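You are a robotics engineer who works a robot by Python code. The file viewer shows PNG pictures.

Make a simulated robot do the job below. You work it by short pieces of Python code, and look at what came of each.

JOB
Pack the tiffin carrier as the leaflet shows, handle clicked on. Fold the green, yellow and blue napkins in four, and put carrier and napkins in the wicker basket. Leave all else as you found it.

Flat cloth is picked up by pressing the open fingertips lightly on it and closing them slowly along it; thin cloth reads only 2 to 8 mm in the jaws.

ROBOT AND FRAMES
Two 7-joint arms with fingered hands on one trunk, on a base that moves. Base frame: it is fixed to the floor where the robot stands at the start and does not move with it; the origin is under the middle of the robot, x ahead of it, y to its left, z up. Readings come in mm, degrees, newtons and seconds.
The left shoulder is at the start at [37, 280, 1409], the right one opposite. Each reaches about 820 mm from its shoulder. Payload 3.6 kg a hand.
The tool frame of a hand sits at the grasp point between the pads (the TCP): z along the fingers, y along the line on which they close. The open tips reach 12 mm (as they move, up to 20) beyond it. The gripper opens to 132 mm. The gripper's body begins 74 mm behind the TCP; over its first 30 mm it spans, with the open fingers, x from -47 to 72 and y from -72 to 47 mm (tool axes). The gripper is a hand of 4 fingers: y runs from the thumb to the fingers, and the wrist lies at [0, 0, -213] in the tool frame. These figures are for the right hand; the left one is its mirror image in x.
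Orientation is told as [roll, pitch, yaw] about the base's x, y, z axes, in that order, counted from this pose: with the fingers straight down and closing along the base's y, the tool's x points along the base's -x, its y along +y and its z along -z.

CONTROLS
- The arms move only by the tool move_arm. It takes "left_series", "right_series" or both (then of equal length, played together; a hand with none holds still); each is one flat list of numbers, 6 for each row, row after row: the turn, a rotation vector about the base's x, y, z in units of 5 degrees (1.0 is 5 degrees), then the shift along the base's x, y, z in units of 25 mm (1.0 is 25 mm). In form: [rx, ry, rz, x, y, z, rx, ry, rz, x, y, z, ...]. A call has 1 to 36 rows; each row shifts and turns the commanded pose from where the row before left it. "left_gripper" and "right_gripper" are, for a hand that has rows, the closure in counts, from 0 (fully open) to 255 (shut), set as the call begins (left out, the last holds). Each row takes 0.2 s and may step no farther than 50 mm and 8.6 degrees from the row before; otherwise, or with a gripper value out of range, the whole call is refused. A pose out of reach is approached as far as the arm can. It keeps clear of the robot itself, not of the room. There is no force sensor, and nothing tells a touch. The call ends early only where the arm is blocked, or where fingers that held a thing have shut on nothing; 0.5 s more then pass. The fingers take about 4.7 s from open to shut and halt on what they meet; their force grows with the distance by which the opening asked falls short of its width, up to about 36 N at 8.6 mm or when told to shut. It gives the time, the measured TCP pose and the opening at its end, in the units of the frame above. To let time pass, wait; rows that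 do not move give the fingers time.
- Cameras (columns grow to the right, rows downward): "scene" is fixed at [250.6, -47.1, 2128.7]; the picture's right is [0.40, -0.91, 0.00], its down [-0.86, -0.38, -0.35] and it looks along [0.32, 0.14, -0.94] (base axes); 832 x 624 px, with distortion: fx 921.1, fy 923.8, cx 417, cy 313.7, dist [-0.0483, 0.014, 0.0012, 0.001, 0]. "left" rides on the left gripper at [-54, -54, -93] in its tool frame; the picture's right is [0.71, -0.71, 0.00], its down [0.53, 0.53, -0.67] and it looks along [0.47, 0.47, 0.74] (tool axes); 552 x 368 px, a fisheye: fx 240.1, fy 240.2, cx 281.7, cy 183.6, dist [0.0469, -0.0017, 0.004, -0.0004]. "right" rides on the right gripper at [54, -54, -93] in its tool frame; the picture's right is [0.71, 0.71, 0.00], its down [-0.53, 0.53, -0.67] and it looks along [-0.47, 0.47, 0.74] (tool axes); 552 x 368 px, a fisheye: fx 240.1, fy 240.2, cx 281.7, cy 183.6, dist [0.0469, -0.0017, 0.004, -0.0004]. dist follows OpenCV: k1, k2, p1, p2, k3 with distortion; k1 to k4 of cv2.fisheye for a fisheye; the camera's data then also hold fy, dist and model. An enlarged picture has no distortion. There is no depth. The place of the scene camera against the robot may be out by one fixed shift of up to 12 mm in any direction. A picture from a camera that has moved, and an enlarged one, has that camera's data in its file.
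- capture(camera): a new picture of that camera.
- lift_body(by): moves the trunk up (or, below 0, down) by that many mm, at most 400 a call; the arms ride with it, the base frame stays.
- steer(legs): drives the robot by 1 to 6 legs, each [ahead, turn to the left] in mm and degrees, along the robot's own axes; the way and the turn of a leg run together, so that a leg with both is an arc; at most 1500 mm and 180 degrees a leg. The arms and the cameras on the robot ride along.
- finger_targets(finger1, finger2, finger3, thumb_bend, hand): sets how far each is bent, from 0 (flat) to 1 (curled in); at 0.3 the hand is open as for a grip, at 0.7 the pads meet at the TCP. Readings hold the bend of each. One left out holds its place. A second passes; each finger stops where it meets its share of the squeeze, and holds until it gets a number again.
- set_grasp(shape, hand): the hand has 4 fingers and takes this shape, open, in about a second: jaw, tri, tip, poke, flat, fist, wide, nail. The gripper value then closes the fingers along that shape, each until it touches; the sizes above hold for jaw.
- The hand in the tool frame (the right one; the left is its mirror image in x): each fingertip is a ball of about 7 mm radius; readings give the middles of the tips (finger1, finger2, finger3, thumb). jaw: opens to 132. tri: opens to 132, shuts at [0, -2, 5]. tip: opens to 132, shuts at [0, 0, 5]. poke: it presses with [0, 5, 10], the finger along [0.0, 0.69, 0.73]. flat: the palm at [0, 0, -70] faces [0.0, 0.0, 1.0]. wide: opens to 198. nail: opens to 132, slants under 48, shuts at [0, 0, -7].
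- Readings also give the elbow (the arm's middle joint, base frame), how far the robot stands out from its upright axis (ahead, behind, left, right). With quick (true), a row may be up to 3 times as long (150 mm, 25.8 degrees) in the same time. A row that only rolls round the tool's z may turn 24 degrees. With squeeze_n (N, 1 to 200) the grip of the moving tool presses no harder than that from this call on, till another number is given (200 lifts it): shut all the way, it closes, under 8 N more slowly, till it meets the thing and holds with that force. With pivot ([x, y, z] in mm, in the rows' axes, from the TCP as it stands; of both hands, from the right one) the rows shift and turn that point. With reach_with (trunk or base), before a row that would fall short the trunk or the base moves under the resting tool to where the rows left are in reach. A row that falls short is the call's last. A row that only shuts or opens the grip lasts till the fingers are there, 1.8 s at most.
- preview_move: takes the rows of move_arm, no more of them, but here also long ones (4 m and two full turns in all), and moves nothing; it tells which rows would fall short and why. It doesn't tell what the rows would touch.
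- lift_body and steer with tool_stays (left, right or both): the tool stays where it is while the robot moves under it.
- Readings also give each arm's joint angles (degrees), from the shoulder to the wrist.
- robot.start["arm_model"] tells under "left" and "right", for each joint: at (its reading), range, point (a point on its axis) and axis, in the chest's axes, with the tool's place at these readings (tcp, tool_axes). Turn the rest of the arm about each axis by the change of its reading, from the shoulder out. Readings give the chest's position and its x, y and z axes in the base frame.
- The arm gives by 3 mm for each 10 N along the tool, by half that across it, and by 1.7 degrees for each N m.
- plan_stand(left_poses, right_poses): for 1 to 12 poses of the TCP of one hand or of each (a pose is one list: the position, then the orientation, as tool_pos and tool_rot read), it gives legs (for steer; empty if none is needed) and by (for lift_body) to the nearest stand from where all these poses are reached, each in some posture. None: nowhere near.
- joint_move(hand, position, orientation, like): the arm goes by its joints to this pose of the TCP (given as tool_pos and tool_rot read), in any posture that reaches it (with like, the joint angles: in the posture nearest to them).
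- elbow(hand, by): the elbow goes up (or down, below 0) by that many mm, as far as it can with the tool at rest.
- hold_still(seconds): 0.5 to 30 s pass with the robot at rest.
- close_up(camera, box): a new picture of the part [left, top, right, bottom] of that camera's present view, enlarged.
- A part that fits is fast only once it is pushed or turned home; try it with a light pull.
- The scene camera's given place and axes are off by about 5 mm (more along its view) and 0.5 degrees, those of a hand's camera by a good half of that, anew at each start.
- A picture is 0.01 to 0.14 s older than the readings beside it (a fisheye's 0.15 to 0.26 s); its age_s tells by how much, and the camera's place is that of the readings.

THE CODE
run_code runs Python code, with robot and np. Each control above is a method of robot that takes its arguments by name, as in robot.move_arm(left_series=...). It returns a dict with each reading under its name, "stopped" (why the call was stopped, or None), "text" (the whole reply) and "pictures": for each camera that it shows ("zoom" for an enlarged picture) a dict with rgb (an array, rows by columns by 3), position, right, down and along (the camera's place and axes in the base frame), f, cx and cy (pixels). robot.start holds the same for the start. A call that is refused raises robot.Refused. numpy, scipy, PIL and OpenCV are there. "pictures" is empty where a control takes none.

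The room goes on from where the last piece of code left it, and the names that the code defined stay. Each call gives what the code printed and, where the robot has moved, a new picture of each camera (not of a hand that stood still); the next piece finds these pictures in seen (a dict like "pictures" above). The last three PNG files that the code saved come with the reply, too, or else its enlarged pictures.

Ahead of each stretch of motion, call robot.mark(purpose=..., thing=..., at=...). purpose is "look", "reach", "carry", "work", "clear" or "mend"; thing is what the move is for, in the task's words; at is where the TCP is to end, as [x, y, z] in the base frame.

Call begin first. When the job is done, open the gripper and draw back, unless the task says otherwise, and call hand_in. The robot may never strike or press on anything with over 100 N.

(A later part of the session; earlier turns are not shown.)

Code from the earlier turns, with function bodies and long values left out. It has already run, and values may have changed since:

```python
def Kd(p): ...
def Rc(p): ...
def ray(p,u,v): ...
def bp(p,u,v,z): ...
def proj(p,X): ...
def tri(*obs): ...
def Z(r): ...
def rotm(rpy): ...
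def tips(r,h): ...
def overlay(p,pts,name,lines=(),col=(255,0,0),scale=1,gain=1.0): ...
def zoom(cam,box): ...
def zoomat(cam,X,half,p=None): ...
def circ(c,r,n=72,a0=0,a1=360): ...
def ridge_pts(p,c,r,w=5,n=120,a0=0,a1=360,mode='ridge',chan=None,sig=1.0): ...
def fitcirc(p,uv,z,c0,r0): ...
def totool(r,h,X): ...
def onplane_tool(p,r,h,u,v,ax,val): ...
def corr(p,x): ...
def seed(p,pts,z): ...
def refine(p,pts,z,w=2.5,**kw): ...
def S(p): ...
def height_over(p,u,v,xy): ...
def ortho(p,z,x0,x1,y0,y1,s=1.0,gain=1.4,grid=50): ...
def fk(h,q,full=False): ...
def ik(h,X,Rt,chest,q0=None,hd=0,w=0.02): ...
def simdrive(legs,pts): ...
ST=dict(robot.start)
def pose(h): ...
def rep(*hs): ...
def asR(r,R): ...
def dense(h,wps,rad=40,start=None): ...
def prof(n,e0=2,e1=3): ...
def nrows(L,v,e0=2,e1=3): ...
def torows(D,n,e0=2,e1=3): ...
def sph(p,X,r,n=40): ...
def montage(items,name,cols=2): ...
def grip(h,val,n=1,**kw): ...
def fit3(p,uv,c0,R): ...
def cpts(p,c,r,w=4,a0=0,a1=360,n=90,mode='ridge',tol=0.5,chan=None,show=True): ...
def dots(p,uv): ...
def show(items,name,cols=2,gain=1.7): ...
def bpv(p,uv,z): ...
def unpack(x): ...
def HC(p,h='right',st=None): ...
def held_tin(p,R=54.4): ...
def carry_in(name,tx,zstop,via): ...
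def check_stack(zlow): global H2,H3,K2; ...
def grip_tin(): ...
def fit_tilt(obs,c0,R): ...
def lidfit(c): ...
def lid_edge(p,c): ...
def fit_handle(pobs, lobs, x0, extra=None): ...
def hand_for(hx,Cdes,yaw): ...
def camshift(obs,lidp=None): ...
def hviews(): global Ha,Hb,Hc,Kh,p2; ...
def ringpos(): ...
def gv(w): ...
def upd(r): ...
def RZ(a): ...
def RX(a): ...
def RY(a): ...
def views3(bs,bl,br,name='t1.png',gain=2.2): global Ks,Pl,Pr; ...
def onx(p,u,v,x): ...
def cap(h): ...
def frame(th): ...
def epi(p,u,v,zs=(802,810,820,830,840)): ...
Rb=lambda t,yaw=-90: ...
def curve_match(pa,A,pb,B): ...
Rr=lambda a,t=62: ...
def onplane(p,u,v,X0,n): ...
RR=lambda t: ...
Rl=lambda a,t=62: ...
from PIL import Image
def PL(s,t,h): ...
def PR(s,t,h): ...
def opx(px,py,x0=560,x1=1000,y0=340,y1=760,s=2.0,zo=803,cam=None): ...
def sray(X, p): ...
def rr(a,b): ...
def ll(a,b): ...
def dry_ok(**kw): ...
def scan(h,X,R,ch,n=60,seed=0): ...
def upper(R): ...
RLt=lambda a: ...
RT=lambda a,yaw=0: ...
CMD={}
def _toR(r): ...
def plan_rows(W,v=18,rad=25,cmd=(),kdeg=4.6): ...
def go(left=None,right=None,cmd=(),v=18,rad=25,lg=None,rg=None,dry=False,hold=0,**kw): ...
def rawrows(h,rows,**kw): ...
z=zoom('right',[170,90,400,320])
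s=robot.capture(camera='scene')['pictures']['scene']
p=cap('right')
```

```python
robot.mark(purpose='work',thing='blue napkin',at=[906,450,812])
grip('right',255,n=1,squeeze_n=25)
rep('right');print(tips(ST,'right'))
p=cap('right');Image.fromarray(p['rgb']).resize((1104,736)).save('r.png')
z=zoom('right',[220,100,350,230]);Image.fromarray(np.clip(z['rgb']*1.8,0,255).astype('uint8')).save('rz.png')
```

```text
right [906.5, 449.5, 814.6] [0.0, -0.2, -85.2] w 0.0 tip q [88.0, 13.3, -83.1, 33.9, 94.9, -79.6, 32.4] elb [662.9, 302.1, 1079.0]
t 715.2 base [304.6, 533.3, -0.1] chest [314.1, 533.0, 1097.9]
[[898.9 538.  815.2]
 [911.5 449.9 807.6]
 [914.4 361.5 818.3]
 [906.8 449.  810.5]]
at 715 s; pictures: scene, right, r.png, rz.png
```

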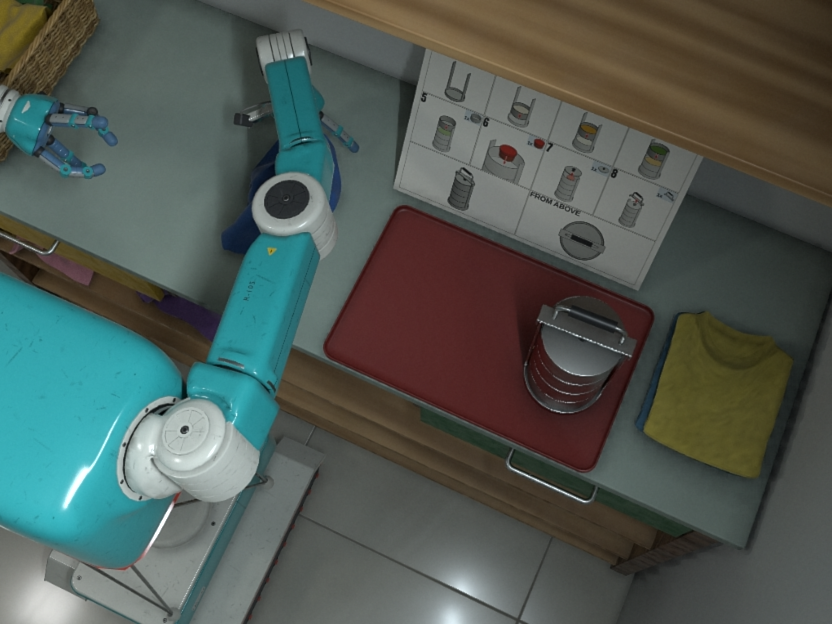

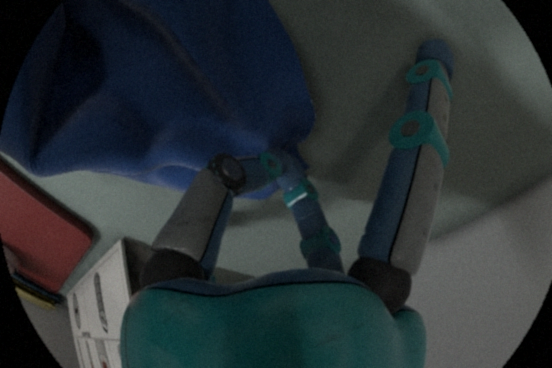

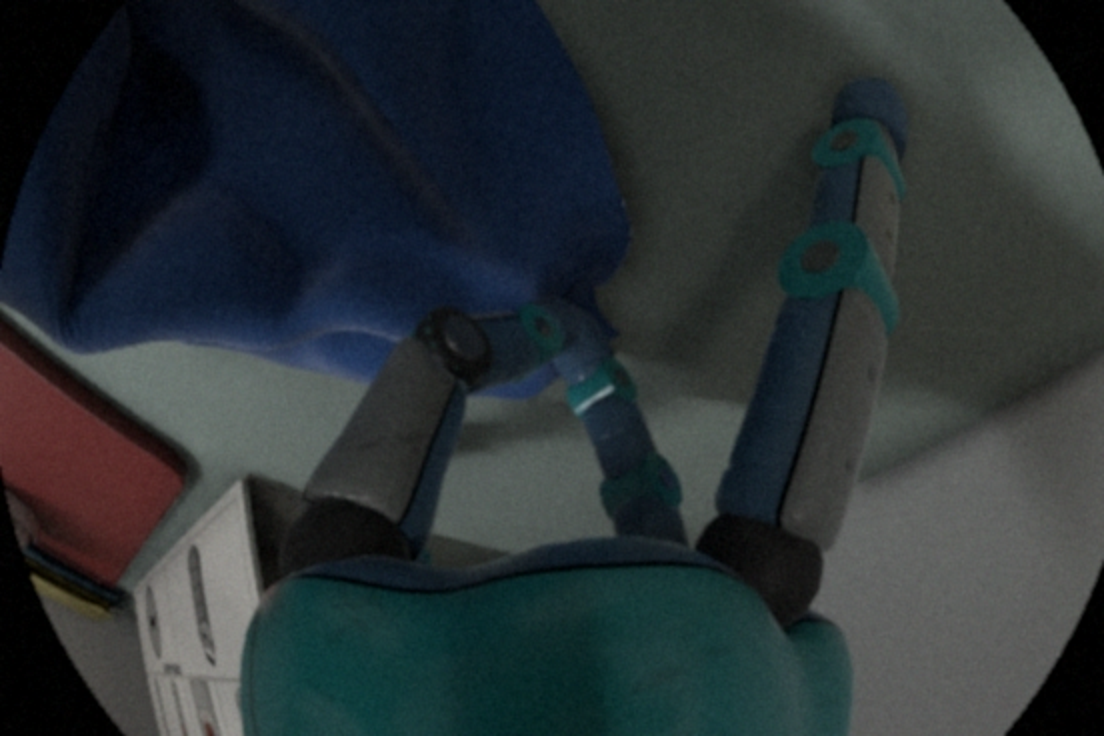

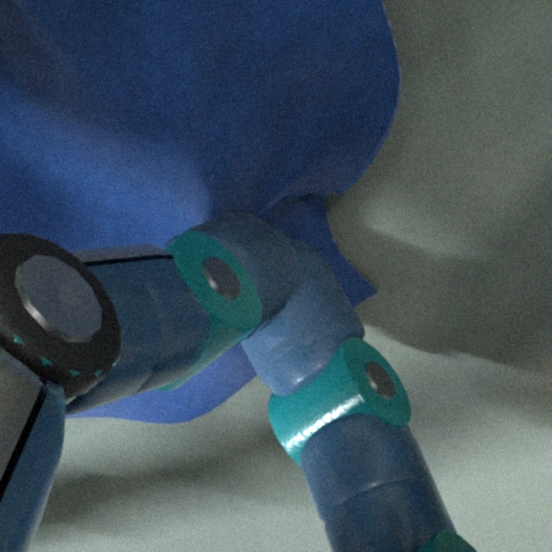

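```python
robot.mark(purpose='carry',thing='blue napkin',at=[895,449,848])
go(right=[([904,449.5,828],[0,0,-85]),([895,449,848],[0,0,-85])],v=8,rad=8,cmd=('right',))
rep('right');print(tips(ST,'right'))
p=cap('right');Image.fromarray(p['rgb']).resize((1104,736)).save('r.png')
z=zoom('right',[220,100,350,230]);Image.fromarray(np.clip(z['rgb']*1.8,0,255).astype('uint8')).save('rz.png')
```

```text
right [895.4, 448.3, 849.0] [-0.2, -0.2, -85.2] w 0.0 tip q [91.6, 19.6, -85.4, 45.6, 98.4, -80.8, 38.3] elb [667.1, 275.1, 1107.0]
t 717.1 base [304.6, 533.3, -0.1] chest [314.7, 533.1, 1097.5]
[[889.3 529.6 848. ]
 [902.  448.6 843.4]
 [902.  367.9 847.5]
 [891.9 448.8 846.3]]
at 717 s; pictures: scene, right, r.png, rz.png
```

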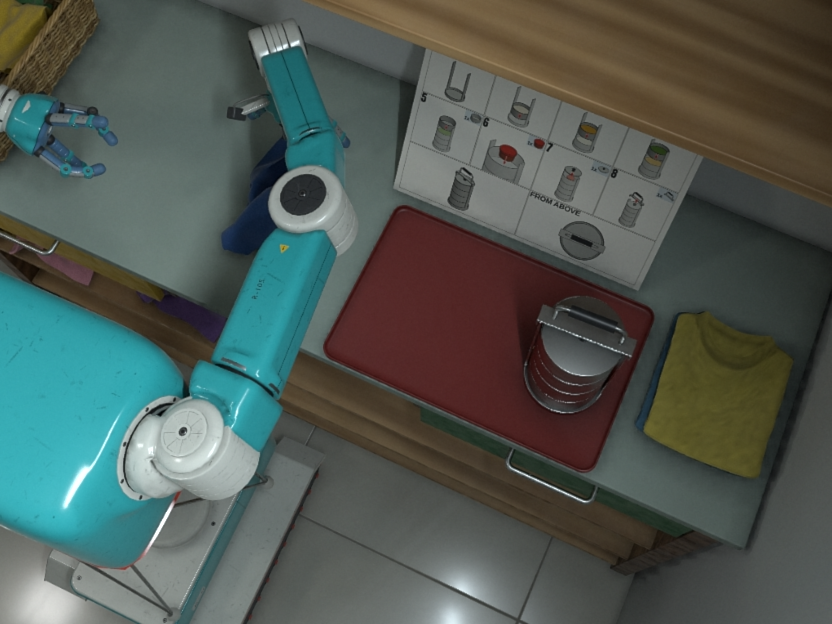

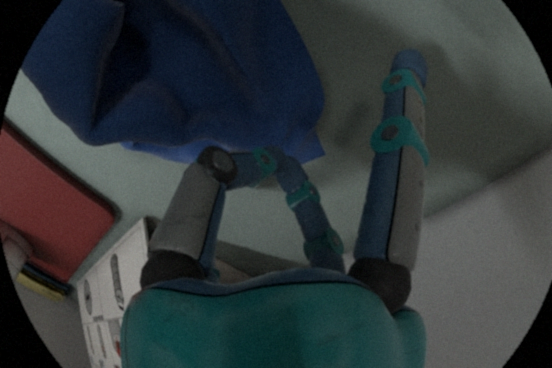

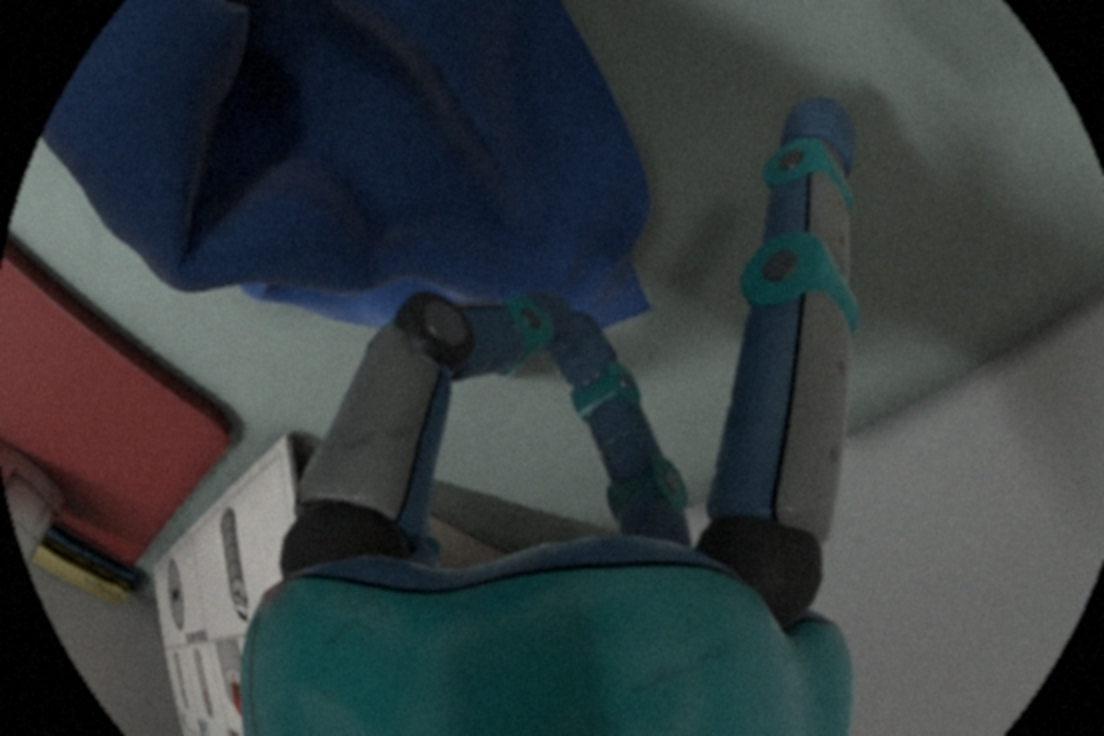

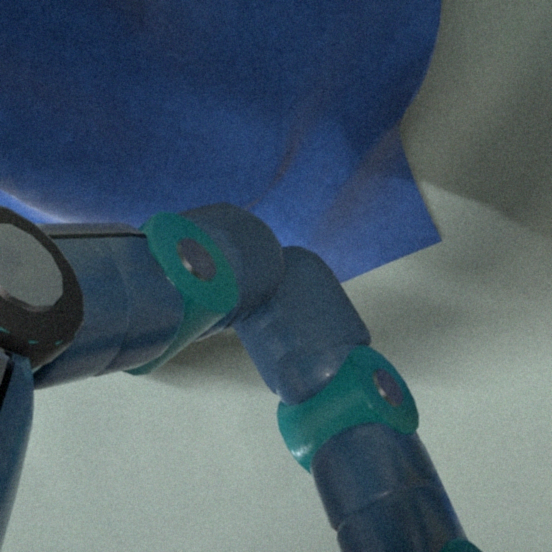

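```python
print(bp(p,650/2,308/2,803), bp(z,441,240,803),bp(z,400,125,803))
s=robot.capture(camera='scene')['pictures']['scene']
ortho(p,803,780,980,340,560,3,gain=1.8).save('o.png')
zs=zoom('scene',[200,60,400,260]);Image.fromarray(zs['rgb']).save('sz.png')
pl=cap('left');Image.fromarray(pl['rgb']).resize((1104,736)).save('l.png')
```

```text
[930.  458.2 803. ] [930.3 459.6 803. ] [907.3 466.8 803. ]
at 717 s; pictures: o.png, sz.png, l.png
```

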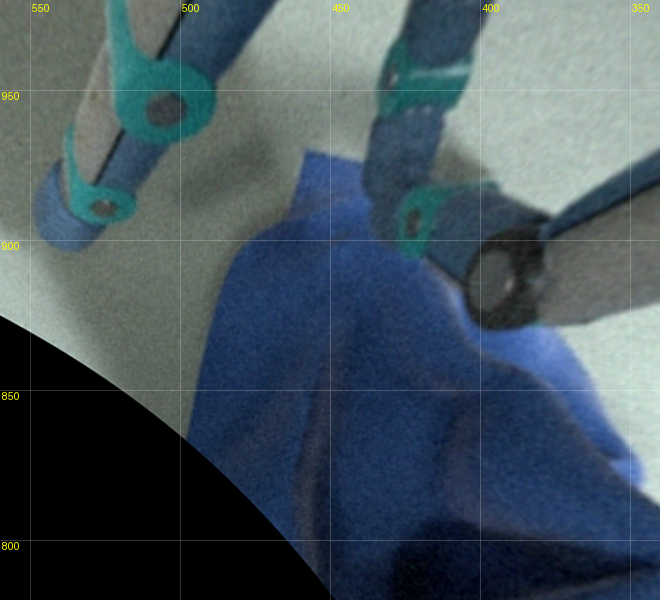

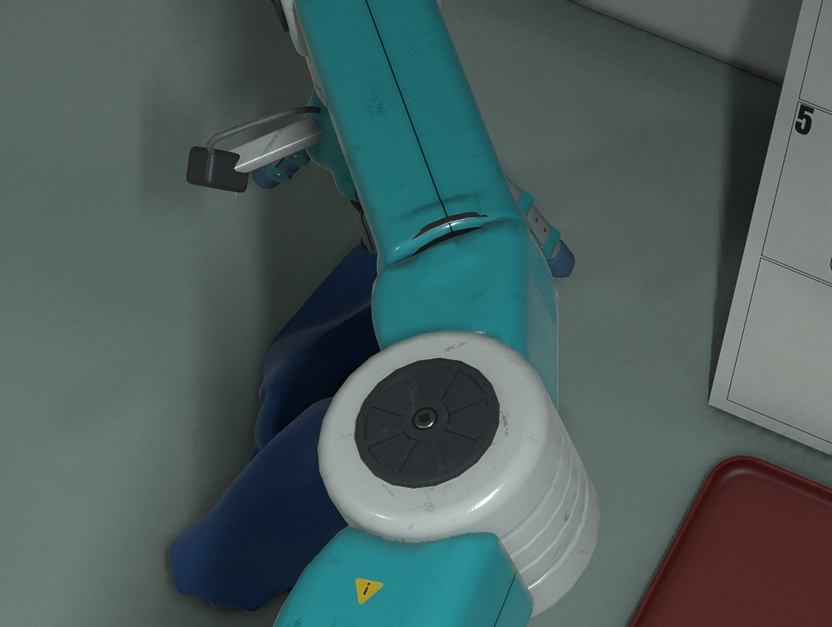

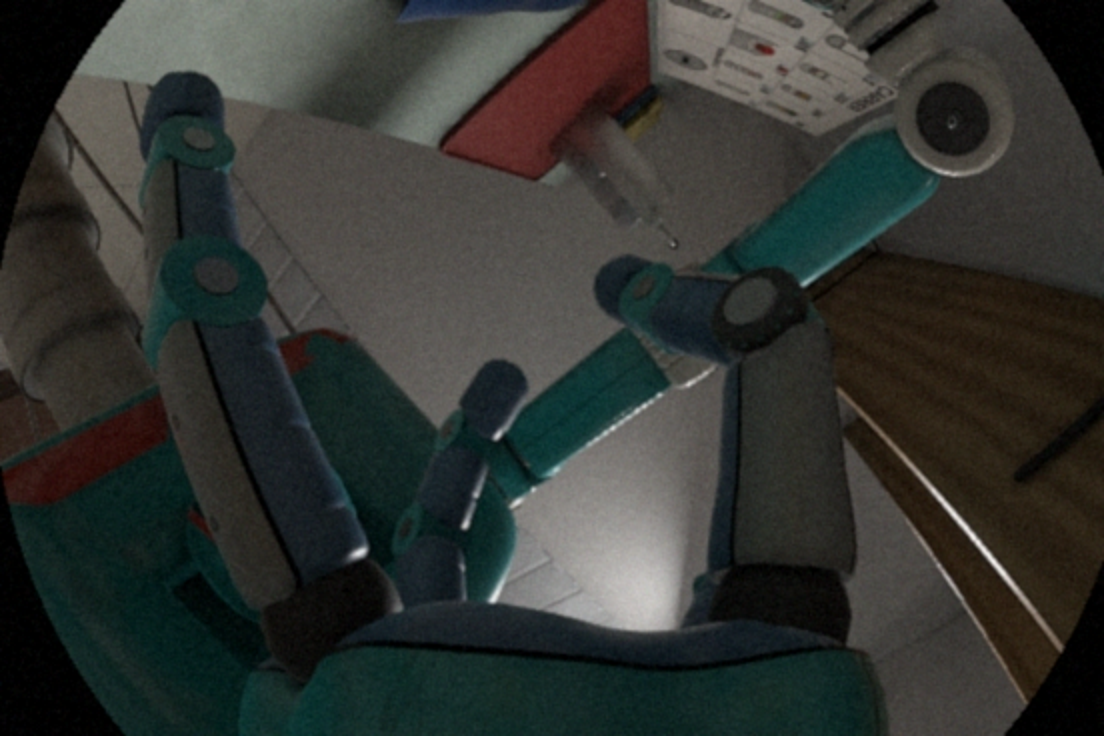

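```python
robot.mark(purpose='mend',thing='blue napkin',at=[900,443,826])
go(right=[([900,443.5,838],[0,0,-66]),([900,443.5,828],[0,0,-64])],v=5,rad=5,rg=gv(39),hold=3)
rep('right');print(tips(ST,'right'))
p2=cap('right');Image.fromarray(np.clip(p2['rgb']*1.5,0,255).astype('uint8')).resize((1104,736)).save('r.png')
z2=zoom('right',[200,70,360,230]);Image.fromarray(np.clip(z2['rgb']*1.9,0,255).astype('uint8')).save('rz.png')
ortho(p2,803,820,980,380,520,4,gain=1.8).save('o.png')
```

```text
right [900.3, 442.8, 827.5] [0.2, 0.0, -64.1] w 39.1 tip q [89.0, 18.5, -84.2, 43.2, 96.0, -79.4, 15.5] elb [667.1, 276.1, 1090.9]
t 722.3 base [304.6, 533.3, -0.1] chest [314.7, 533.0, 1097.5]
[[857.9 528.9 837.1]
 [923.7 454.2 822.5]
 [942.6 356.7 837.7]
 [877.5 430.9 821.7]]
at 722 s; pictures: scene, right, r.png, rz.png, o.png
```

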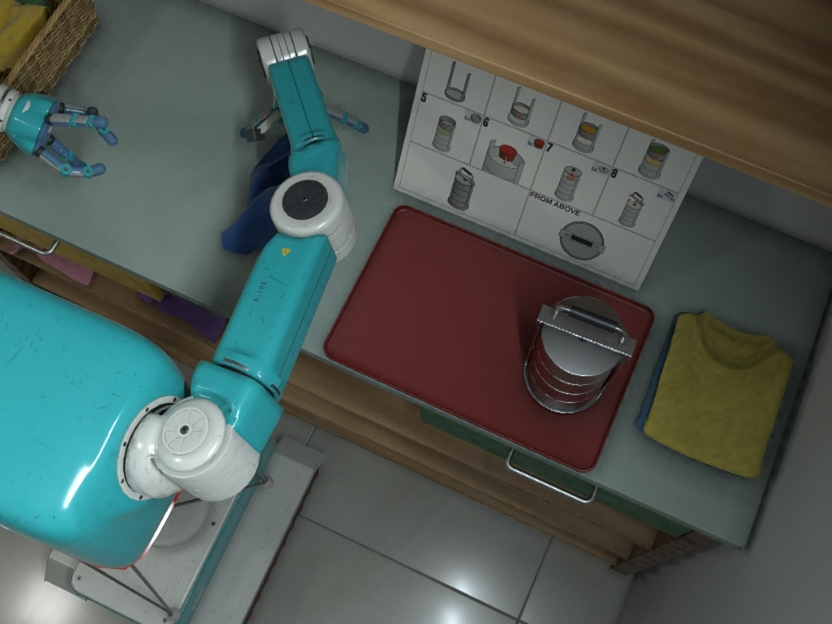

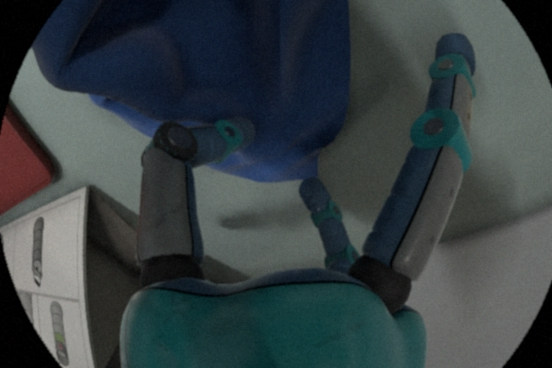

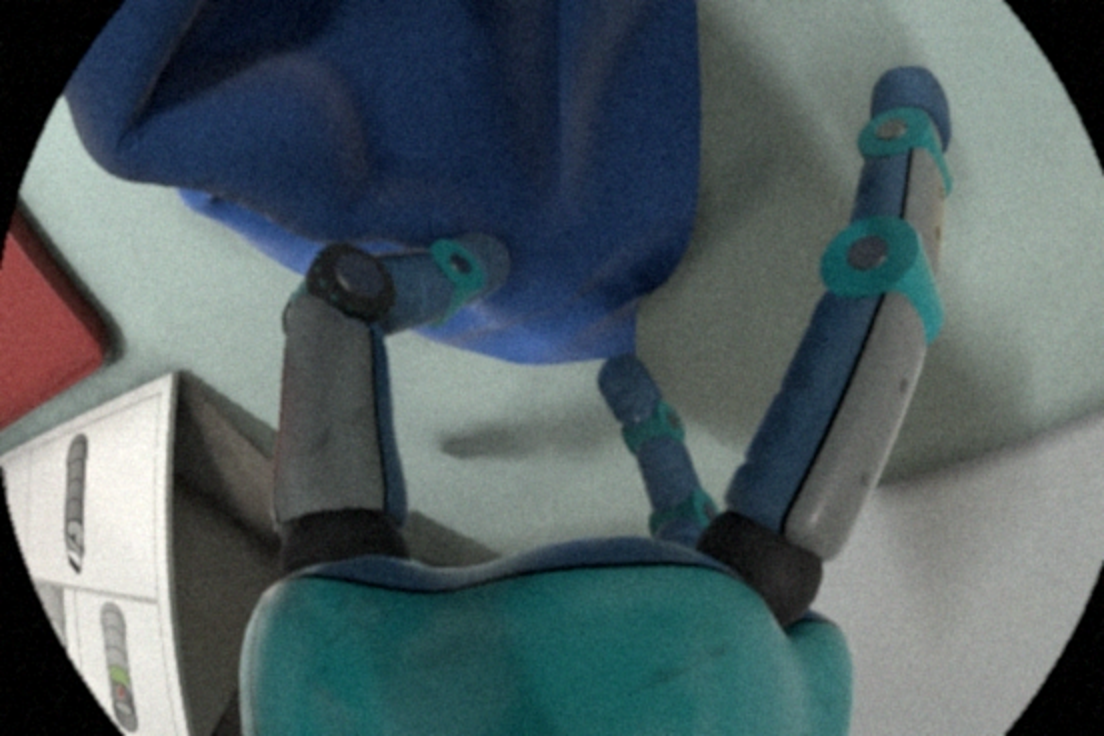

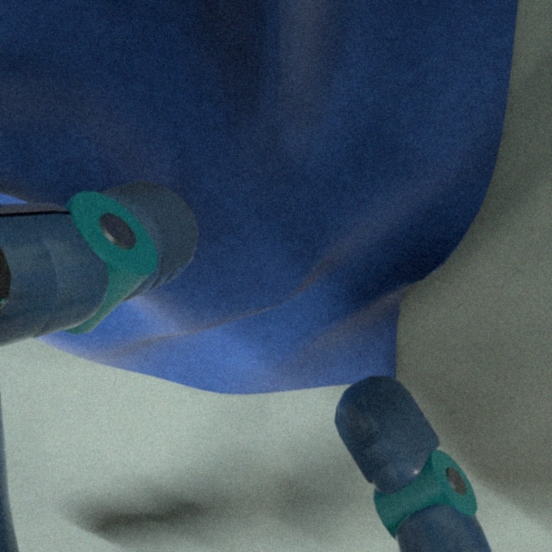

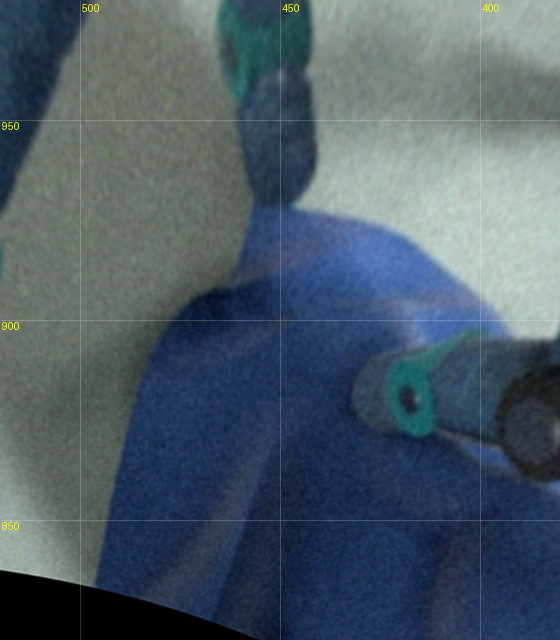

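```python
robot.mark(purpose='mend',thing='blue napkin',at=[899,443,812])
go(right=[([899.2,442.8,820],[0,0,-64]),([899.2,442.8,811.6],[0,0,-64])],v=6,rad=3)
rep('right');print(tips(ST,'right'))
grip('right',gv(24),n=1,squeeze_n=25)
rep('right');print(tips(ST,'right'))
p3=cap('right');Image.fromarray(np.clip(p3['rgb']*1.5,0,255).astype('uint8')).resize((1104,736)).save('r.png')
z3=zoom('right',[210,90,350,230]);Image.fromarray(np.clip(z3['rgb']*1.9,0,255).astype('uint8')).save('rz.png')
```

```text
right [899.5, 443.3, 812.9] [0.3, 0.1, -63.8] w 39.4 tip q [87.6, 17.6, -84.3, 42.1, 95.2, -78.2, 14.8] elb [665.1, 279.2, 1082.1]
t 723.7 base [304.6, 533.3, -0.1] chest [314.4, 533.1, 1097.5]
[[856.6 529.2 822.7]
 [922.8 454.8 807.9]
 [942.2 357.4 822.9]
 [876.8 431.3 807.1]]
right [899.1, 442.7, 811.5] [0.1, 0.1, -63.8] w 14.4 tip q [87.5, 17.5, -84.3, 42.0, 95.2, -78.3, 14.8] elb [665.1, 279.2, 1082.1]
t 725.0 base [304.6, 533.3, -0.1] chest [314.7, 533.1, 1097.5]
[[860.3 522.  814.8]
 [902.5 443.5 814.7]
 [937.9 363.9 814.3]
 [891.2 438.7 810.6]]
at 726 s; pictures: scene, right, r.png, rz.png
```

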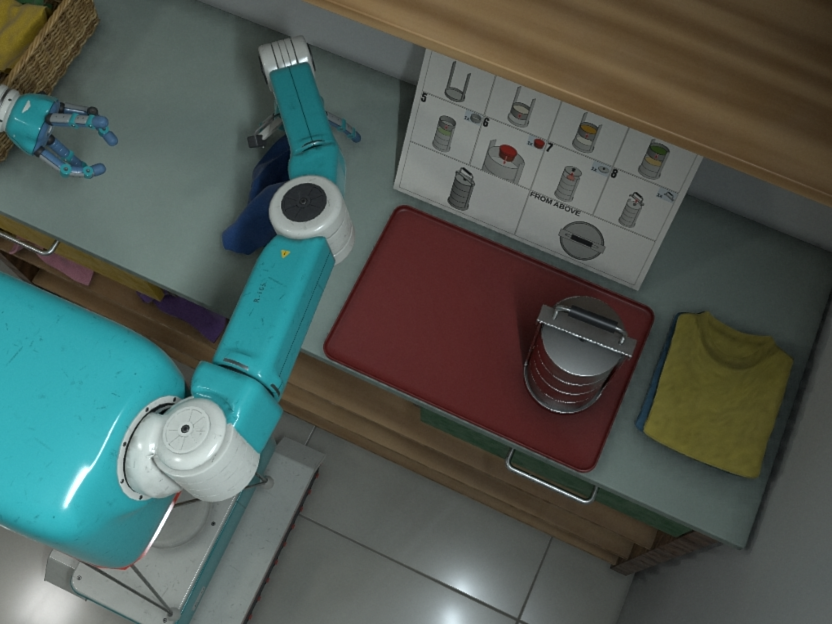

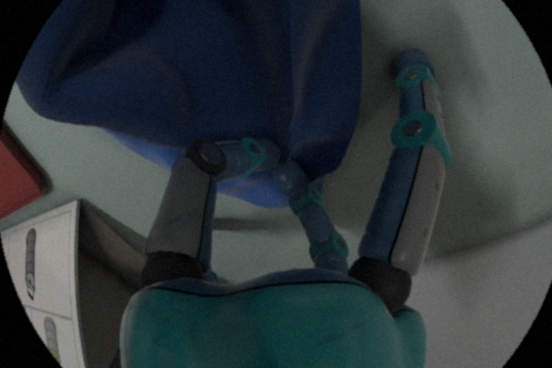

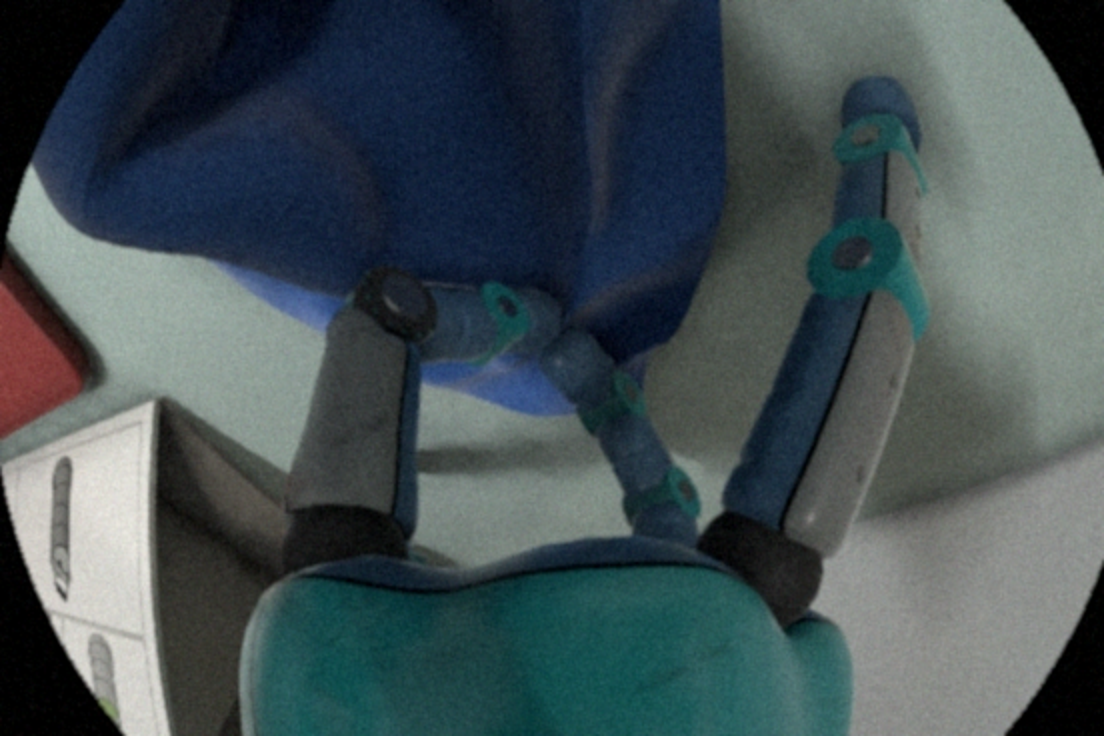

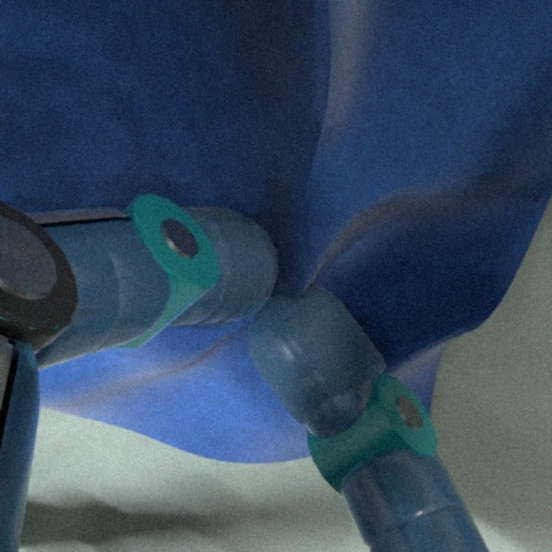

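```python
print(bp(z3,440,345,803),bp(z3,432,410,803),bp(z3,310,459,803),bp(z3,240,462,803))
print({k:v for k,v in ST.items() if k not in ('pictures',)}.keys())
print(ST['text'][:2500])
```

```text
[914.4 463.  803. ] [927.5 458.9 803. ] [932.2 436.8 803. ] [929.  425.3 803. ]
dict_keys(['stopped', 'text', 'time', 'left_tool_pos', 'left_tool_rot', 'left_grip_width', 'left_shape', 'left_bend', 'left_fingertips', 'left_joint angles', 'left_elbow', 'right_tool_pos', 'right_tool_rot', 'right_grip_width', 'right_shape', 'right_bend', 'right_fingertips', 'right_joint angles', 'right_elbow', 'trunk travel left (down, up)', 'robot x, y, heading', 'stands out', 'chest position', 'chest axes', 'arm_model', "left joints allow a turn about the tool's z of", "right joints allow a turn about the tool's z of", 'stopped in row 5 (right hand)', 'stopped in row 6 (right hand)', 'right hand out of reach, approached as far as the arm can', 'left hand out of reach, approached as far as the arm can', 'stopped in row 21 (left hand)'])
time: 725.0
left_tool_pos: [671.5, 614.6, 1022.0]
left_tool_rot: [-0.3, 64.9, 97.7]
left_grip_width: 30.5
left_shape: tip
left_bend: [0.06, 0.61, 0.05, 0.6]
left_fingertips: [[-96.5, -0.3, -9.5], [0.4, 21.2, 4.7], [95.9, 0.0, -9.7], [-0.2, -20.3, 5.4]]
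left_joint angles: [76.5, 78.2, -70.9, 133.8, -60.3, 19.9, 60.4]
left_elbow: [527.8, 1068.8, 1150.0]
right_tool_pos: [899.1, 442.7, 811.5]
right_tool_rot: [0.1, 0.1, -63.8]
right_grip_width: 14.4
right_shape: tip
right_bend: [0.14, 0.75, 0.14, 0.66]
right_fingertips: [[88.3, 0.2, -3.1], [-0.8, 3.4, -3.2], [-87.8, 0.0, -3.0], [-0.1, -8.9, 0.9]]
right_joint angles: [87.5, 17.5, -84.3, 42.0, 95.2, -78.3, 14.8]
right_elbow: [665.1, 279.2, 1082.1]
right joints allow a turn about the tool's z of: [160.0, -180.0]
trunk travel left (down, up): [-374.0, 301.0]
robot x, y, heading: [304.6, 533.3, -0.1]
stands out: [650.0, 260.0, 600.0, 350.0]
chest position: [314.7, 533.1, 1097.5]
chest axes: [[0.9987, 0.0003, -0.0504], [-0.0003, 1.0, 0.0], [0.0504, 0.0, 0.9987]]
at 726 s; pictures: none, as the robot has not moved
```

```python
robot.mark(purpose='mend',thing='blue napkin',at=[901,443,822])
go(right=[([900.5,443,822],[0,0,-64])],v=8,rg=gv(40),hold=3,cmd=('right',))
rep('right');print(tips(ST,'right'),ST['right_bend'])
p4=cap('right');Image.fromarray(np.clip(p4['rgb']*1.5,0,255).astype('uint8')).resize((1104,736)).save('r.png')
z4=zoom('right',[210,90,350,230]);Image.fromarray(np.clip(z4['rgb']*1.9,0,255).astype('uint8')).save('rz.png')
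ortho(p4,803,820,980,380,520,4,gain=1.8).save('o.png')
```

```text
right [900.5, 443.3, 822.7] [0.1, 0.1, -63.8] w 40.3 tip q [88.4, 17.9, -83.7, 42.2, 95.4, -79.3, 14.8] elb [666.0, 279.1, 1086.8]
t 727.2 base [304.6, 533.3, -0.1] chest [314.7, 533.1, 1097.5]
[[859.1 527.4 830.5]
 [924.3 454.8 818.3]
 [941.7 358.8 828.8]
 [876.5 432.  817.9]] [0.07, 0.59, 0.07, 0.57]
at 727 s; pictures: scene, right, r.png, rz.png, o.png
```

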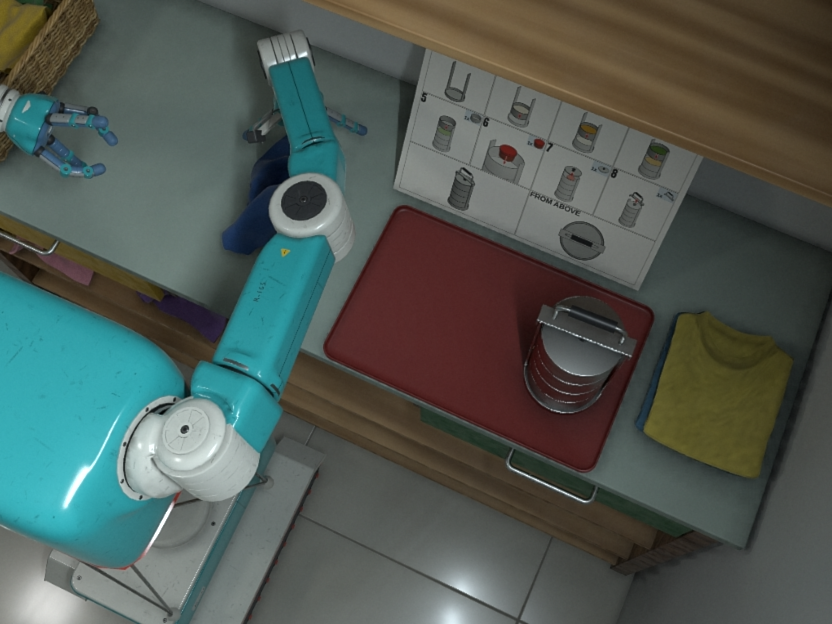

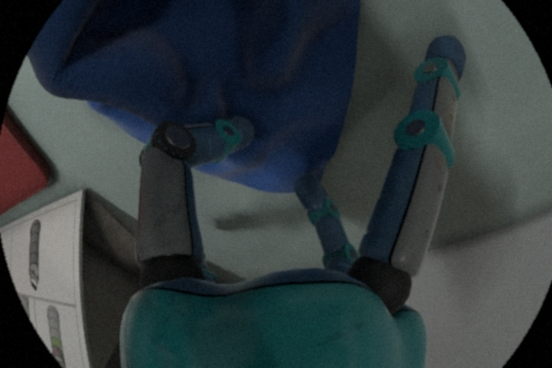

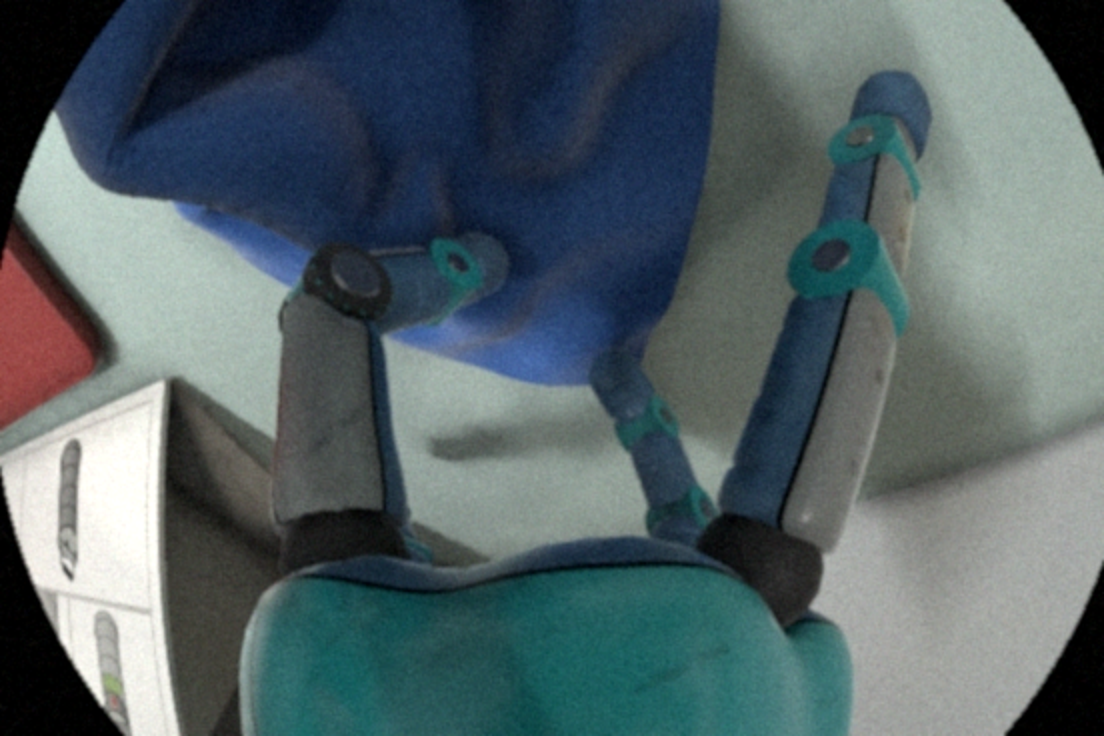

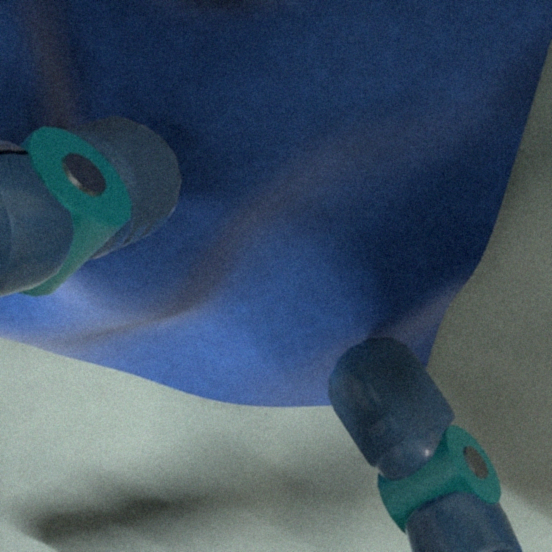

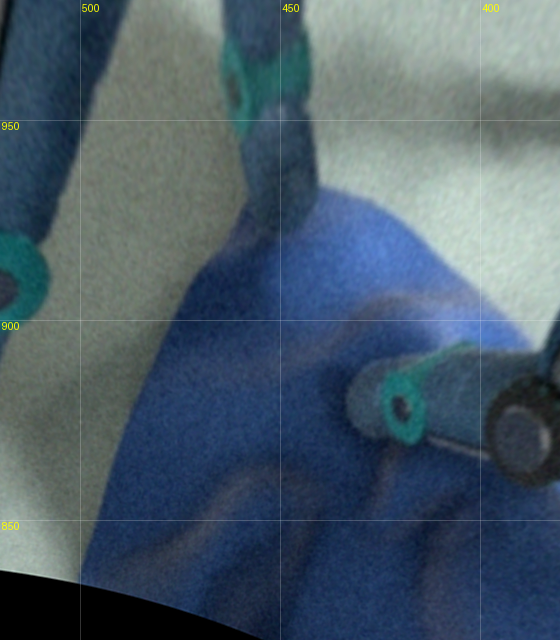

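```python
robot.mark(purpose='mend',thing='blue napkin',at=[902,440,811])
go(right=[([902,440.5,818],[0,0,-64]),([902,440.5,810.6],[0,0,-64])],v=6,rad=3)
rep('right');print(tips(ST,'right'),ST['right_bend'])
upd(robot.finger_targets(finger2=0.635,thumb_bend=0.62,hand='right'))
rep('right');print(tips(ST,'right'),ST['right_bend'])
def look(h='right',box=[210,90,350,230]):
    global ph,zh
    ph=cap(h);Image.fromarray(np.clip(ph['rgb']*1.5,0,255).astype('uint8')).resize((1104,736)).save('h.png')
    zh=zoom(h,box);Image.fromarray(np.clip(zh['rgb']*1.9,0,255).astype('uint8')).save('hz.png')
look()
```

```text
right [902.1, 441.0, 812.6] [0.3, 0.1, -63.8] w 41.0 tip q [87.3, 17.2, -83.7, 40.7, 94.9, -78.5, 13.8] elb [665.1, 280.0, 1080.9]
t 728.3 base [304.6, 533.3, -0.1] chest [314.2, 533.1, 1097.6]
[[860.7 525.1 820.4]
 [925.9 452.5 808.3]
 [943.3 356.5 818.7]
 [878.2 429.7 807.7]] [0.07, 0.58, 0.07, 0.57]
right [902.2, 441.1, 812.6] [0.2, 0.1, -63.8] w 81.6 fingers q [87.4, 17.2, -83.7, 40.6, 94.9, -78.5, 13.8] elb [665.1, 280.9, 1081.2]
t 729.2 base [304.6, 533.3, -0.1] chest [314.3, 533.1, 1097.5]
[[860.8 525.2 820.4]
 [919.2 449.6 807.4]
 [943.4 356.6 818.7]
 [883.9 432.4 807.5]] [0.07, 0.63, 0.07, 0.61]
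at 729 s; pictures: scene, right, h.png, hz.png
```

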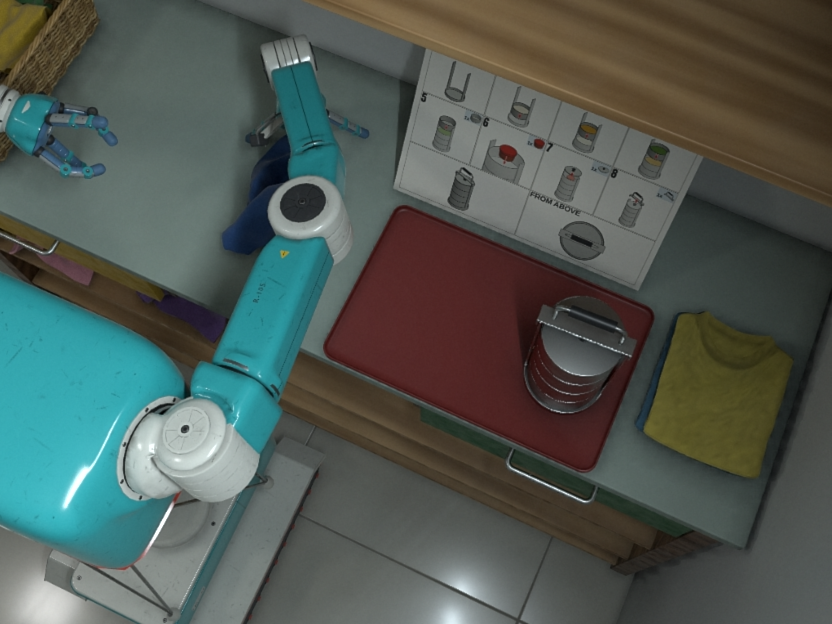

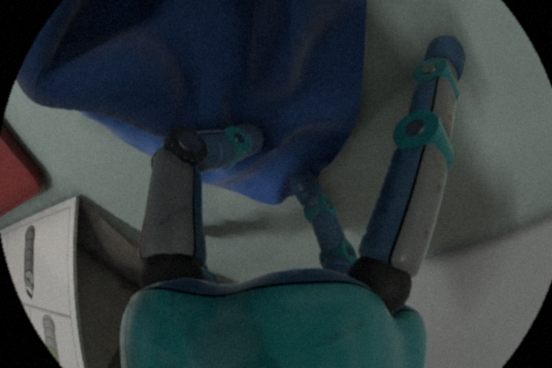

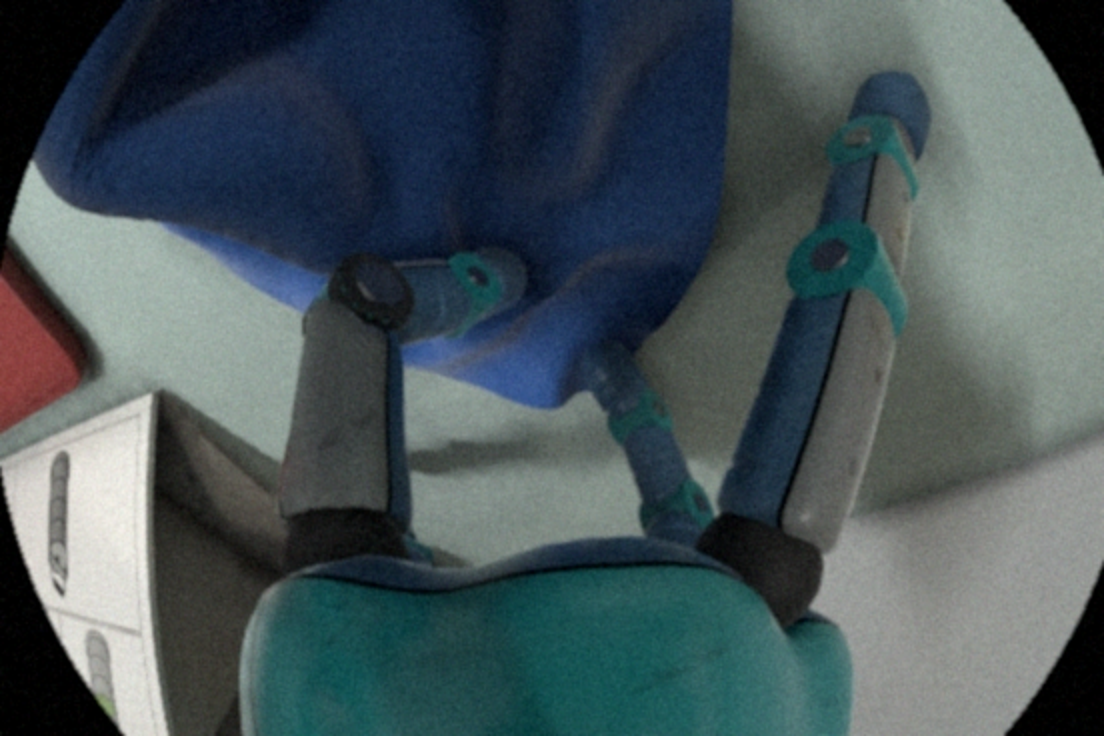

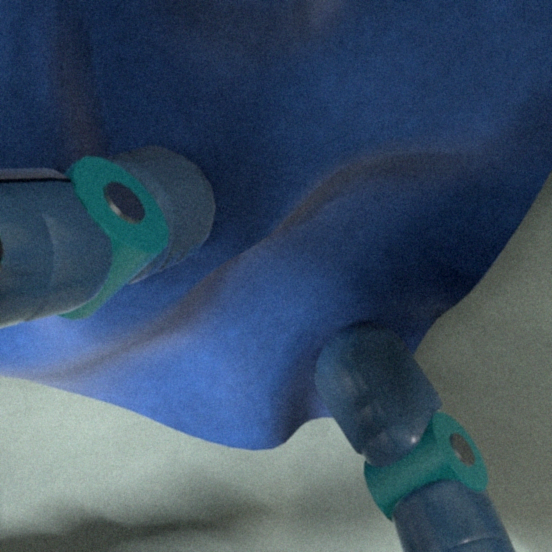

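```python
upd(robot.finger_targets(finger2=0.68,thumb_bend=0.665,hand='right'))
rep('right');print(tips(ST,'right'),ST['right_bend'])
look()
```

```text
right [902.4, 441.3, 812.7] [0.3, 0.1, -63.8] w 80.4 fingers q [87.4, 17.2, -83.7, 40.6, 94.8, -78.5, 13.8] elb [665.1, 280.9, 1081.2]
t 730.1 base [304.6, 533.3, -0.1] chest [314.3, 533.2, 1097.5]
[[861.  525.4 820.5]
 [911.3 445.3 808.4]
 [943.6 356.8 818.8]
 [890.1 435.  807.5]] [0.07, 0.68, 0.07, 0.65]
at 730 s; pictures: scene, h.png, hz.png
```

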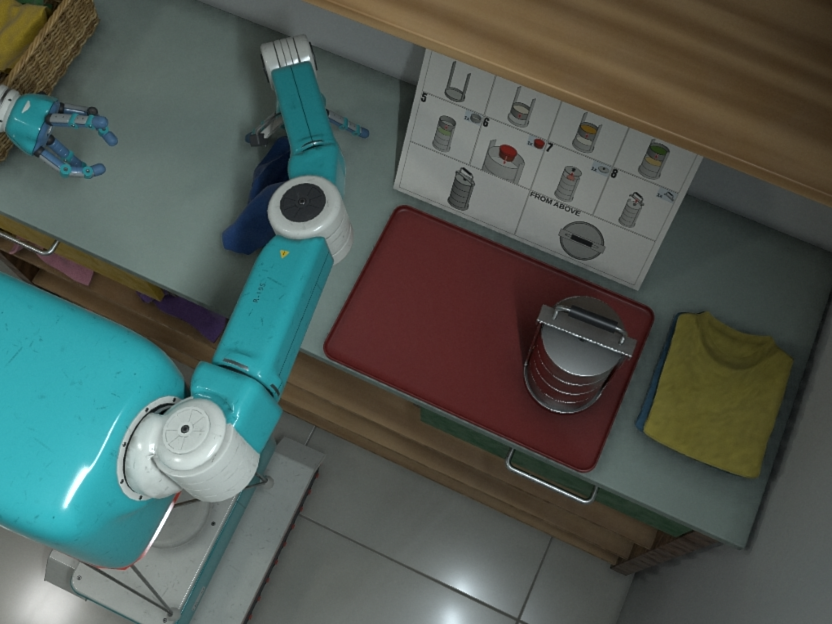

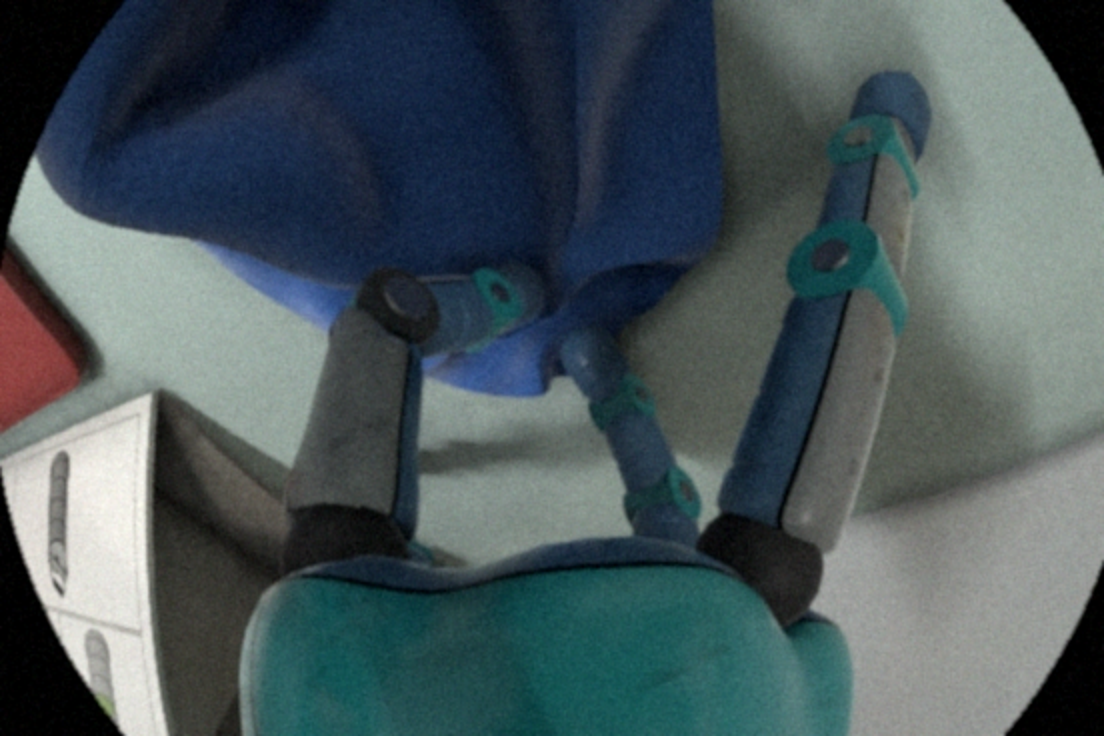

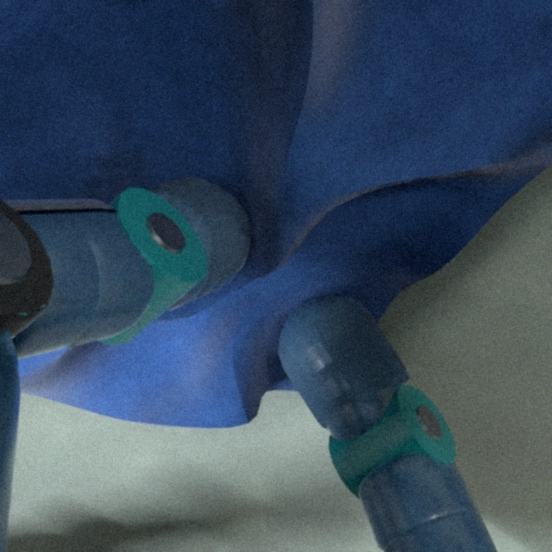

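```python
T=tips(ST,'right')
for zz in (803,808,812,816,820,824):
    print(zz,[totool(ST,'right',bp(zh,u_,v_,zz)).round(1) for u_,v_ in ((200,320),(270,272),(330,212))])
print(proj(zh,T[1]),proj(zh,T[3]),totool(ST,'right',T[1]),totool(ST,'right',T[3]))
zz_=zoom('right',[250,130,310,190]);Image.fromarray(np.clip(zz_['rgb']*2.6,0,255).astype('uint8')).save('hz.png')
```

```text
803 [array([-11.5,  -5.9,   9.6]), array([ 2. , -4.6,  9.7]), array([14.7, -5.8,  9.7])]
808 [array([-8.3, -8.3,  4.6]), array([ 4.6, -7.1,  4.7]), array([16.7, -8.2,  4.7])]
812 [array([ -5.7, -10.2,   0.6]), array([ 6.7, -9. ,  0.7]), array([ 18.2, -10.1,   0.7])]
816 [array([ -3.1, -12.1,  -3.4]), array([  8.7, -11. ,  -3.3]), array([ 19.8, -12. ,  -3.3])]
820 [array([ -0.5, -14. ,  -7.4]), array([ 10.8, -13. ,  -7.3]), array([ 21.4, -14. ,  -7.3])]
824 [array([  2.1, -16. , -11.4]), array([ 12.9, -15. , -11.4]), array([ 22.9, -15.9, -11.3])]
[[328.4 359. ]] [[209.2 261.7]] [-0.3  9.7  4.4] [ -0.2 -13.8   5.1]
at 730 s; pictures: hz.png
```

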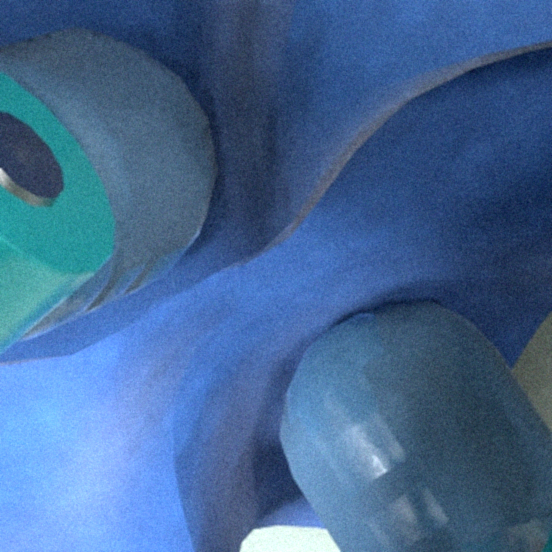

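```python
upd(robot.finger_targets(finger2=0.70,thumb_bend=0.70,hand='right'))
rep('right');T=tips(ST,'right');print(T,ST['right_bend'],np.linalg.norm(T[1]-T[3]))
look(box=[240,120,320,200])
```

```text
right [902.1, 441.1, 812.8] [0.2, 0.1, -63.8] w 79.9 fingers q [87.4, 17.2, -83.7, 40.6, 94.9, -78.6, 13.7] elb [665.1, 280.9, 1081.2]
t 731.0 base [304.6, 533.3, -0.1] chest [314.2, 533.1, 1097.5]
[[860.7 525.2 820.6]
 [908.8 444.8 807.7]
 [943.3 356.6 818.9]
 [896.1 438.1 807.6]] [0.07, 0.7, 0.07, 0.69] 14.309088021254189
at 731 s; pictures: scene, h.png, hz.png
```

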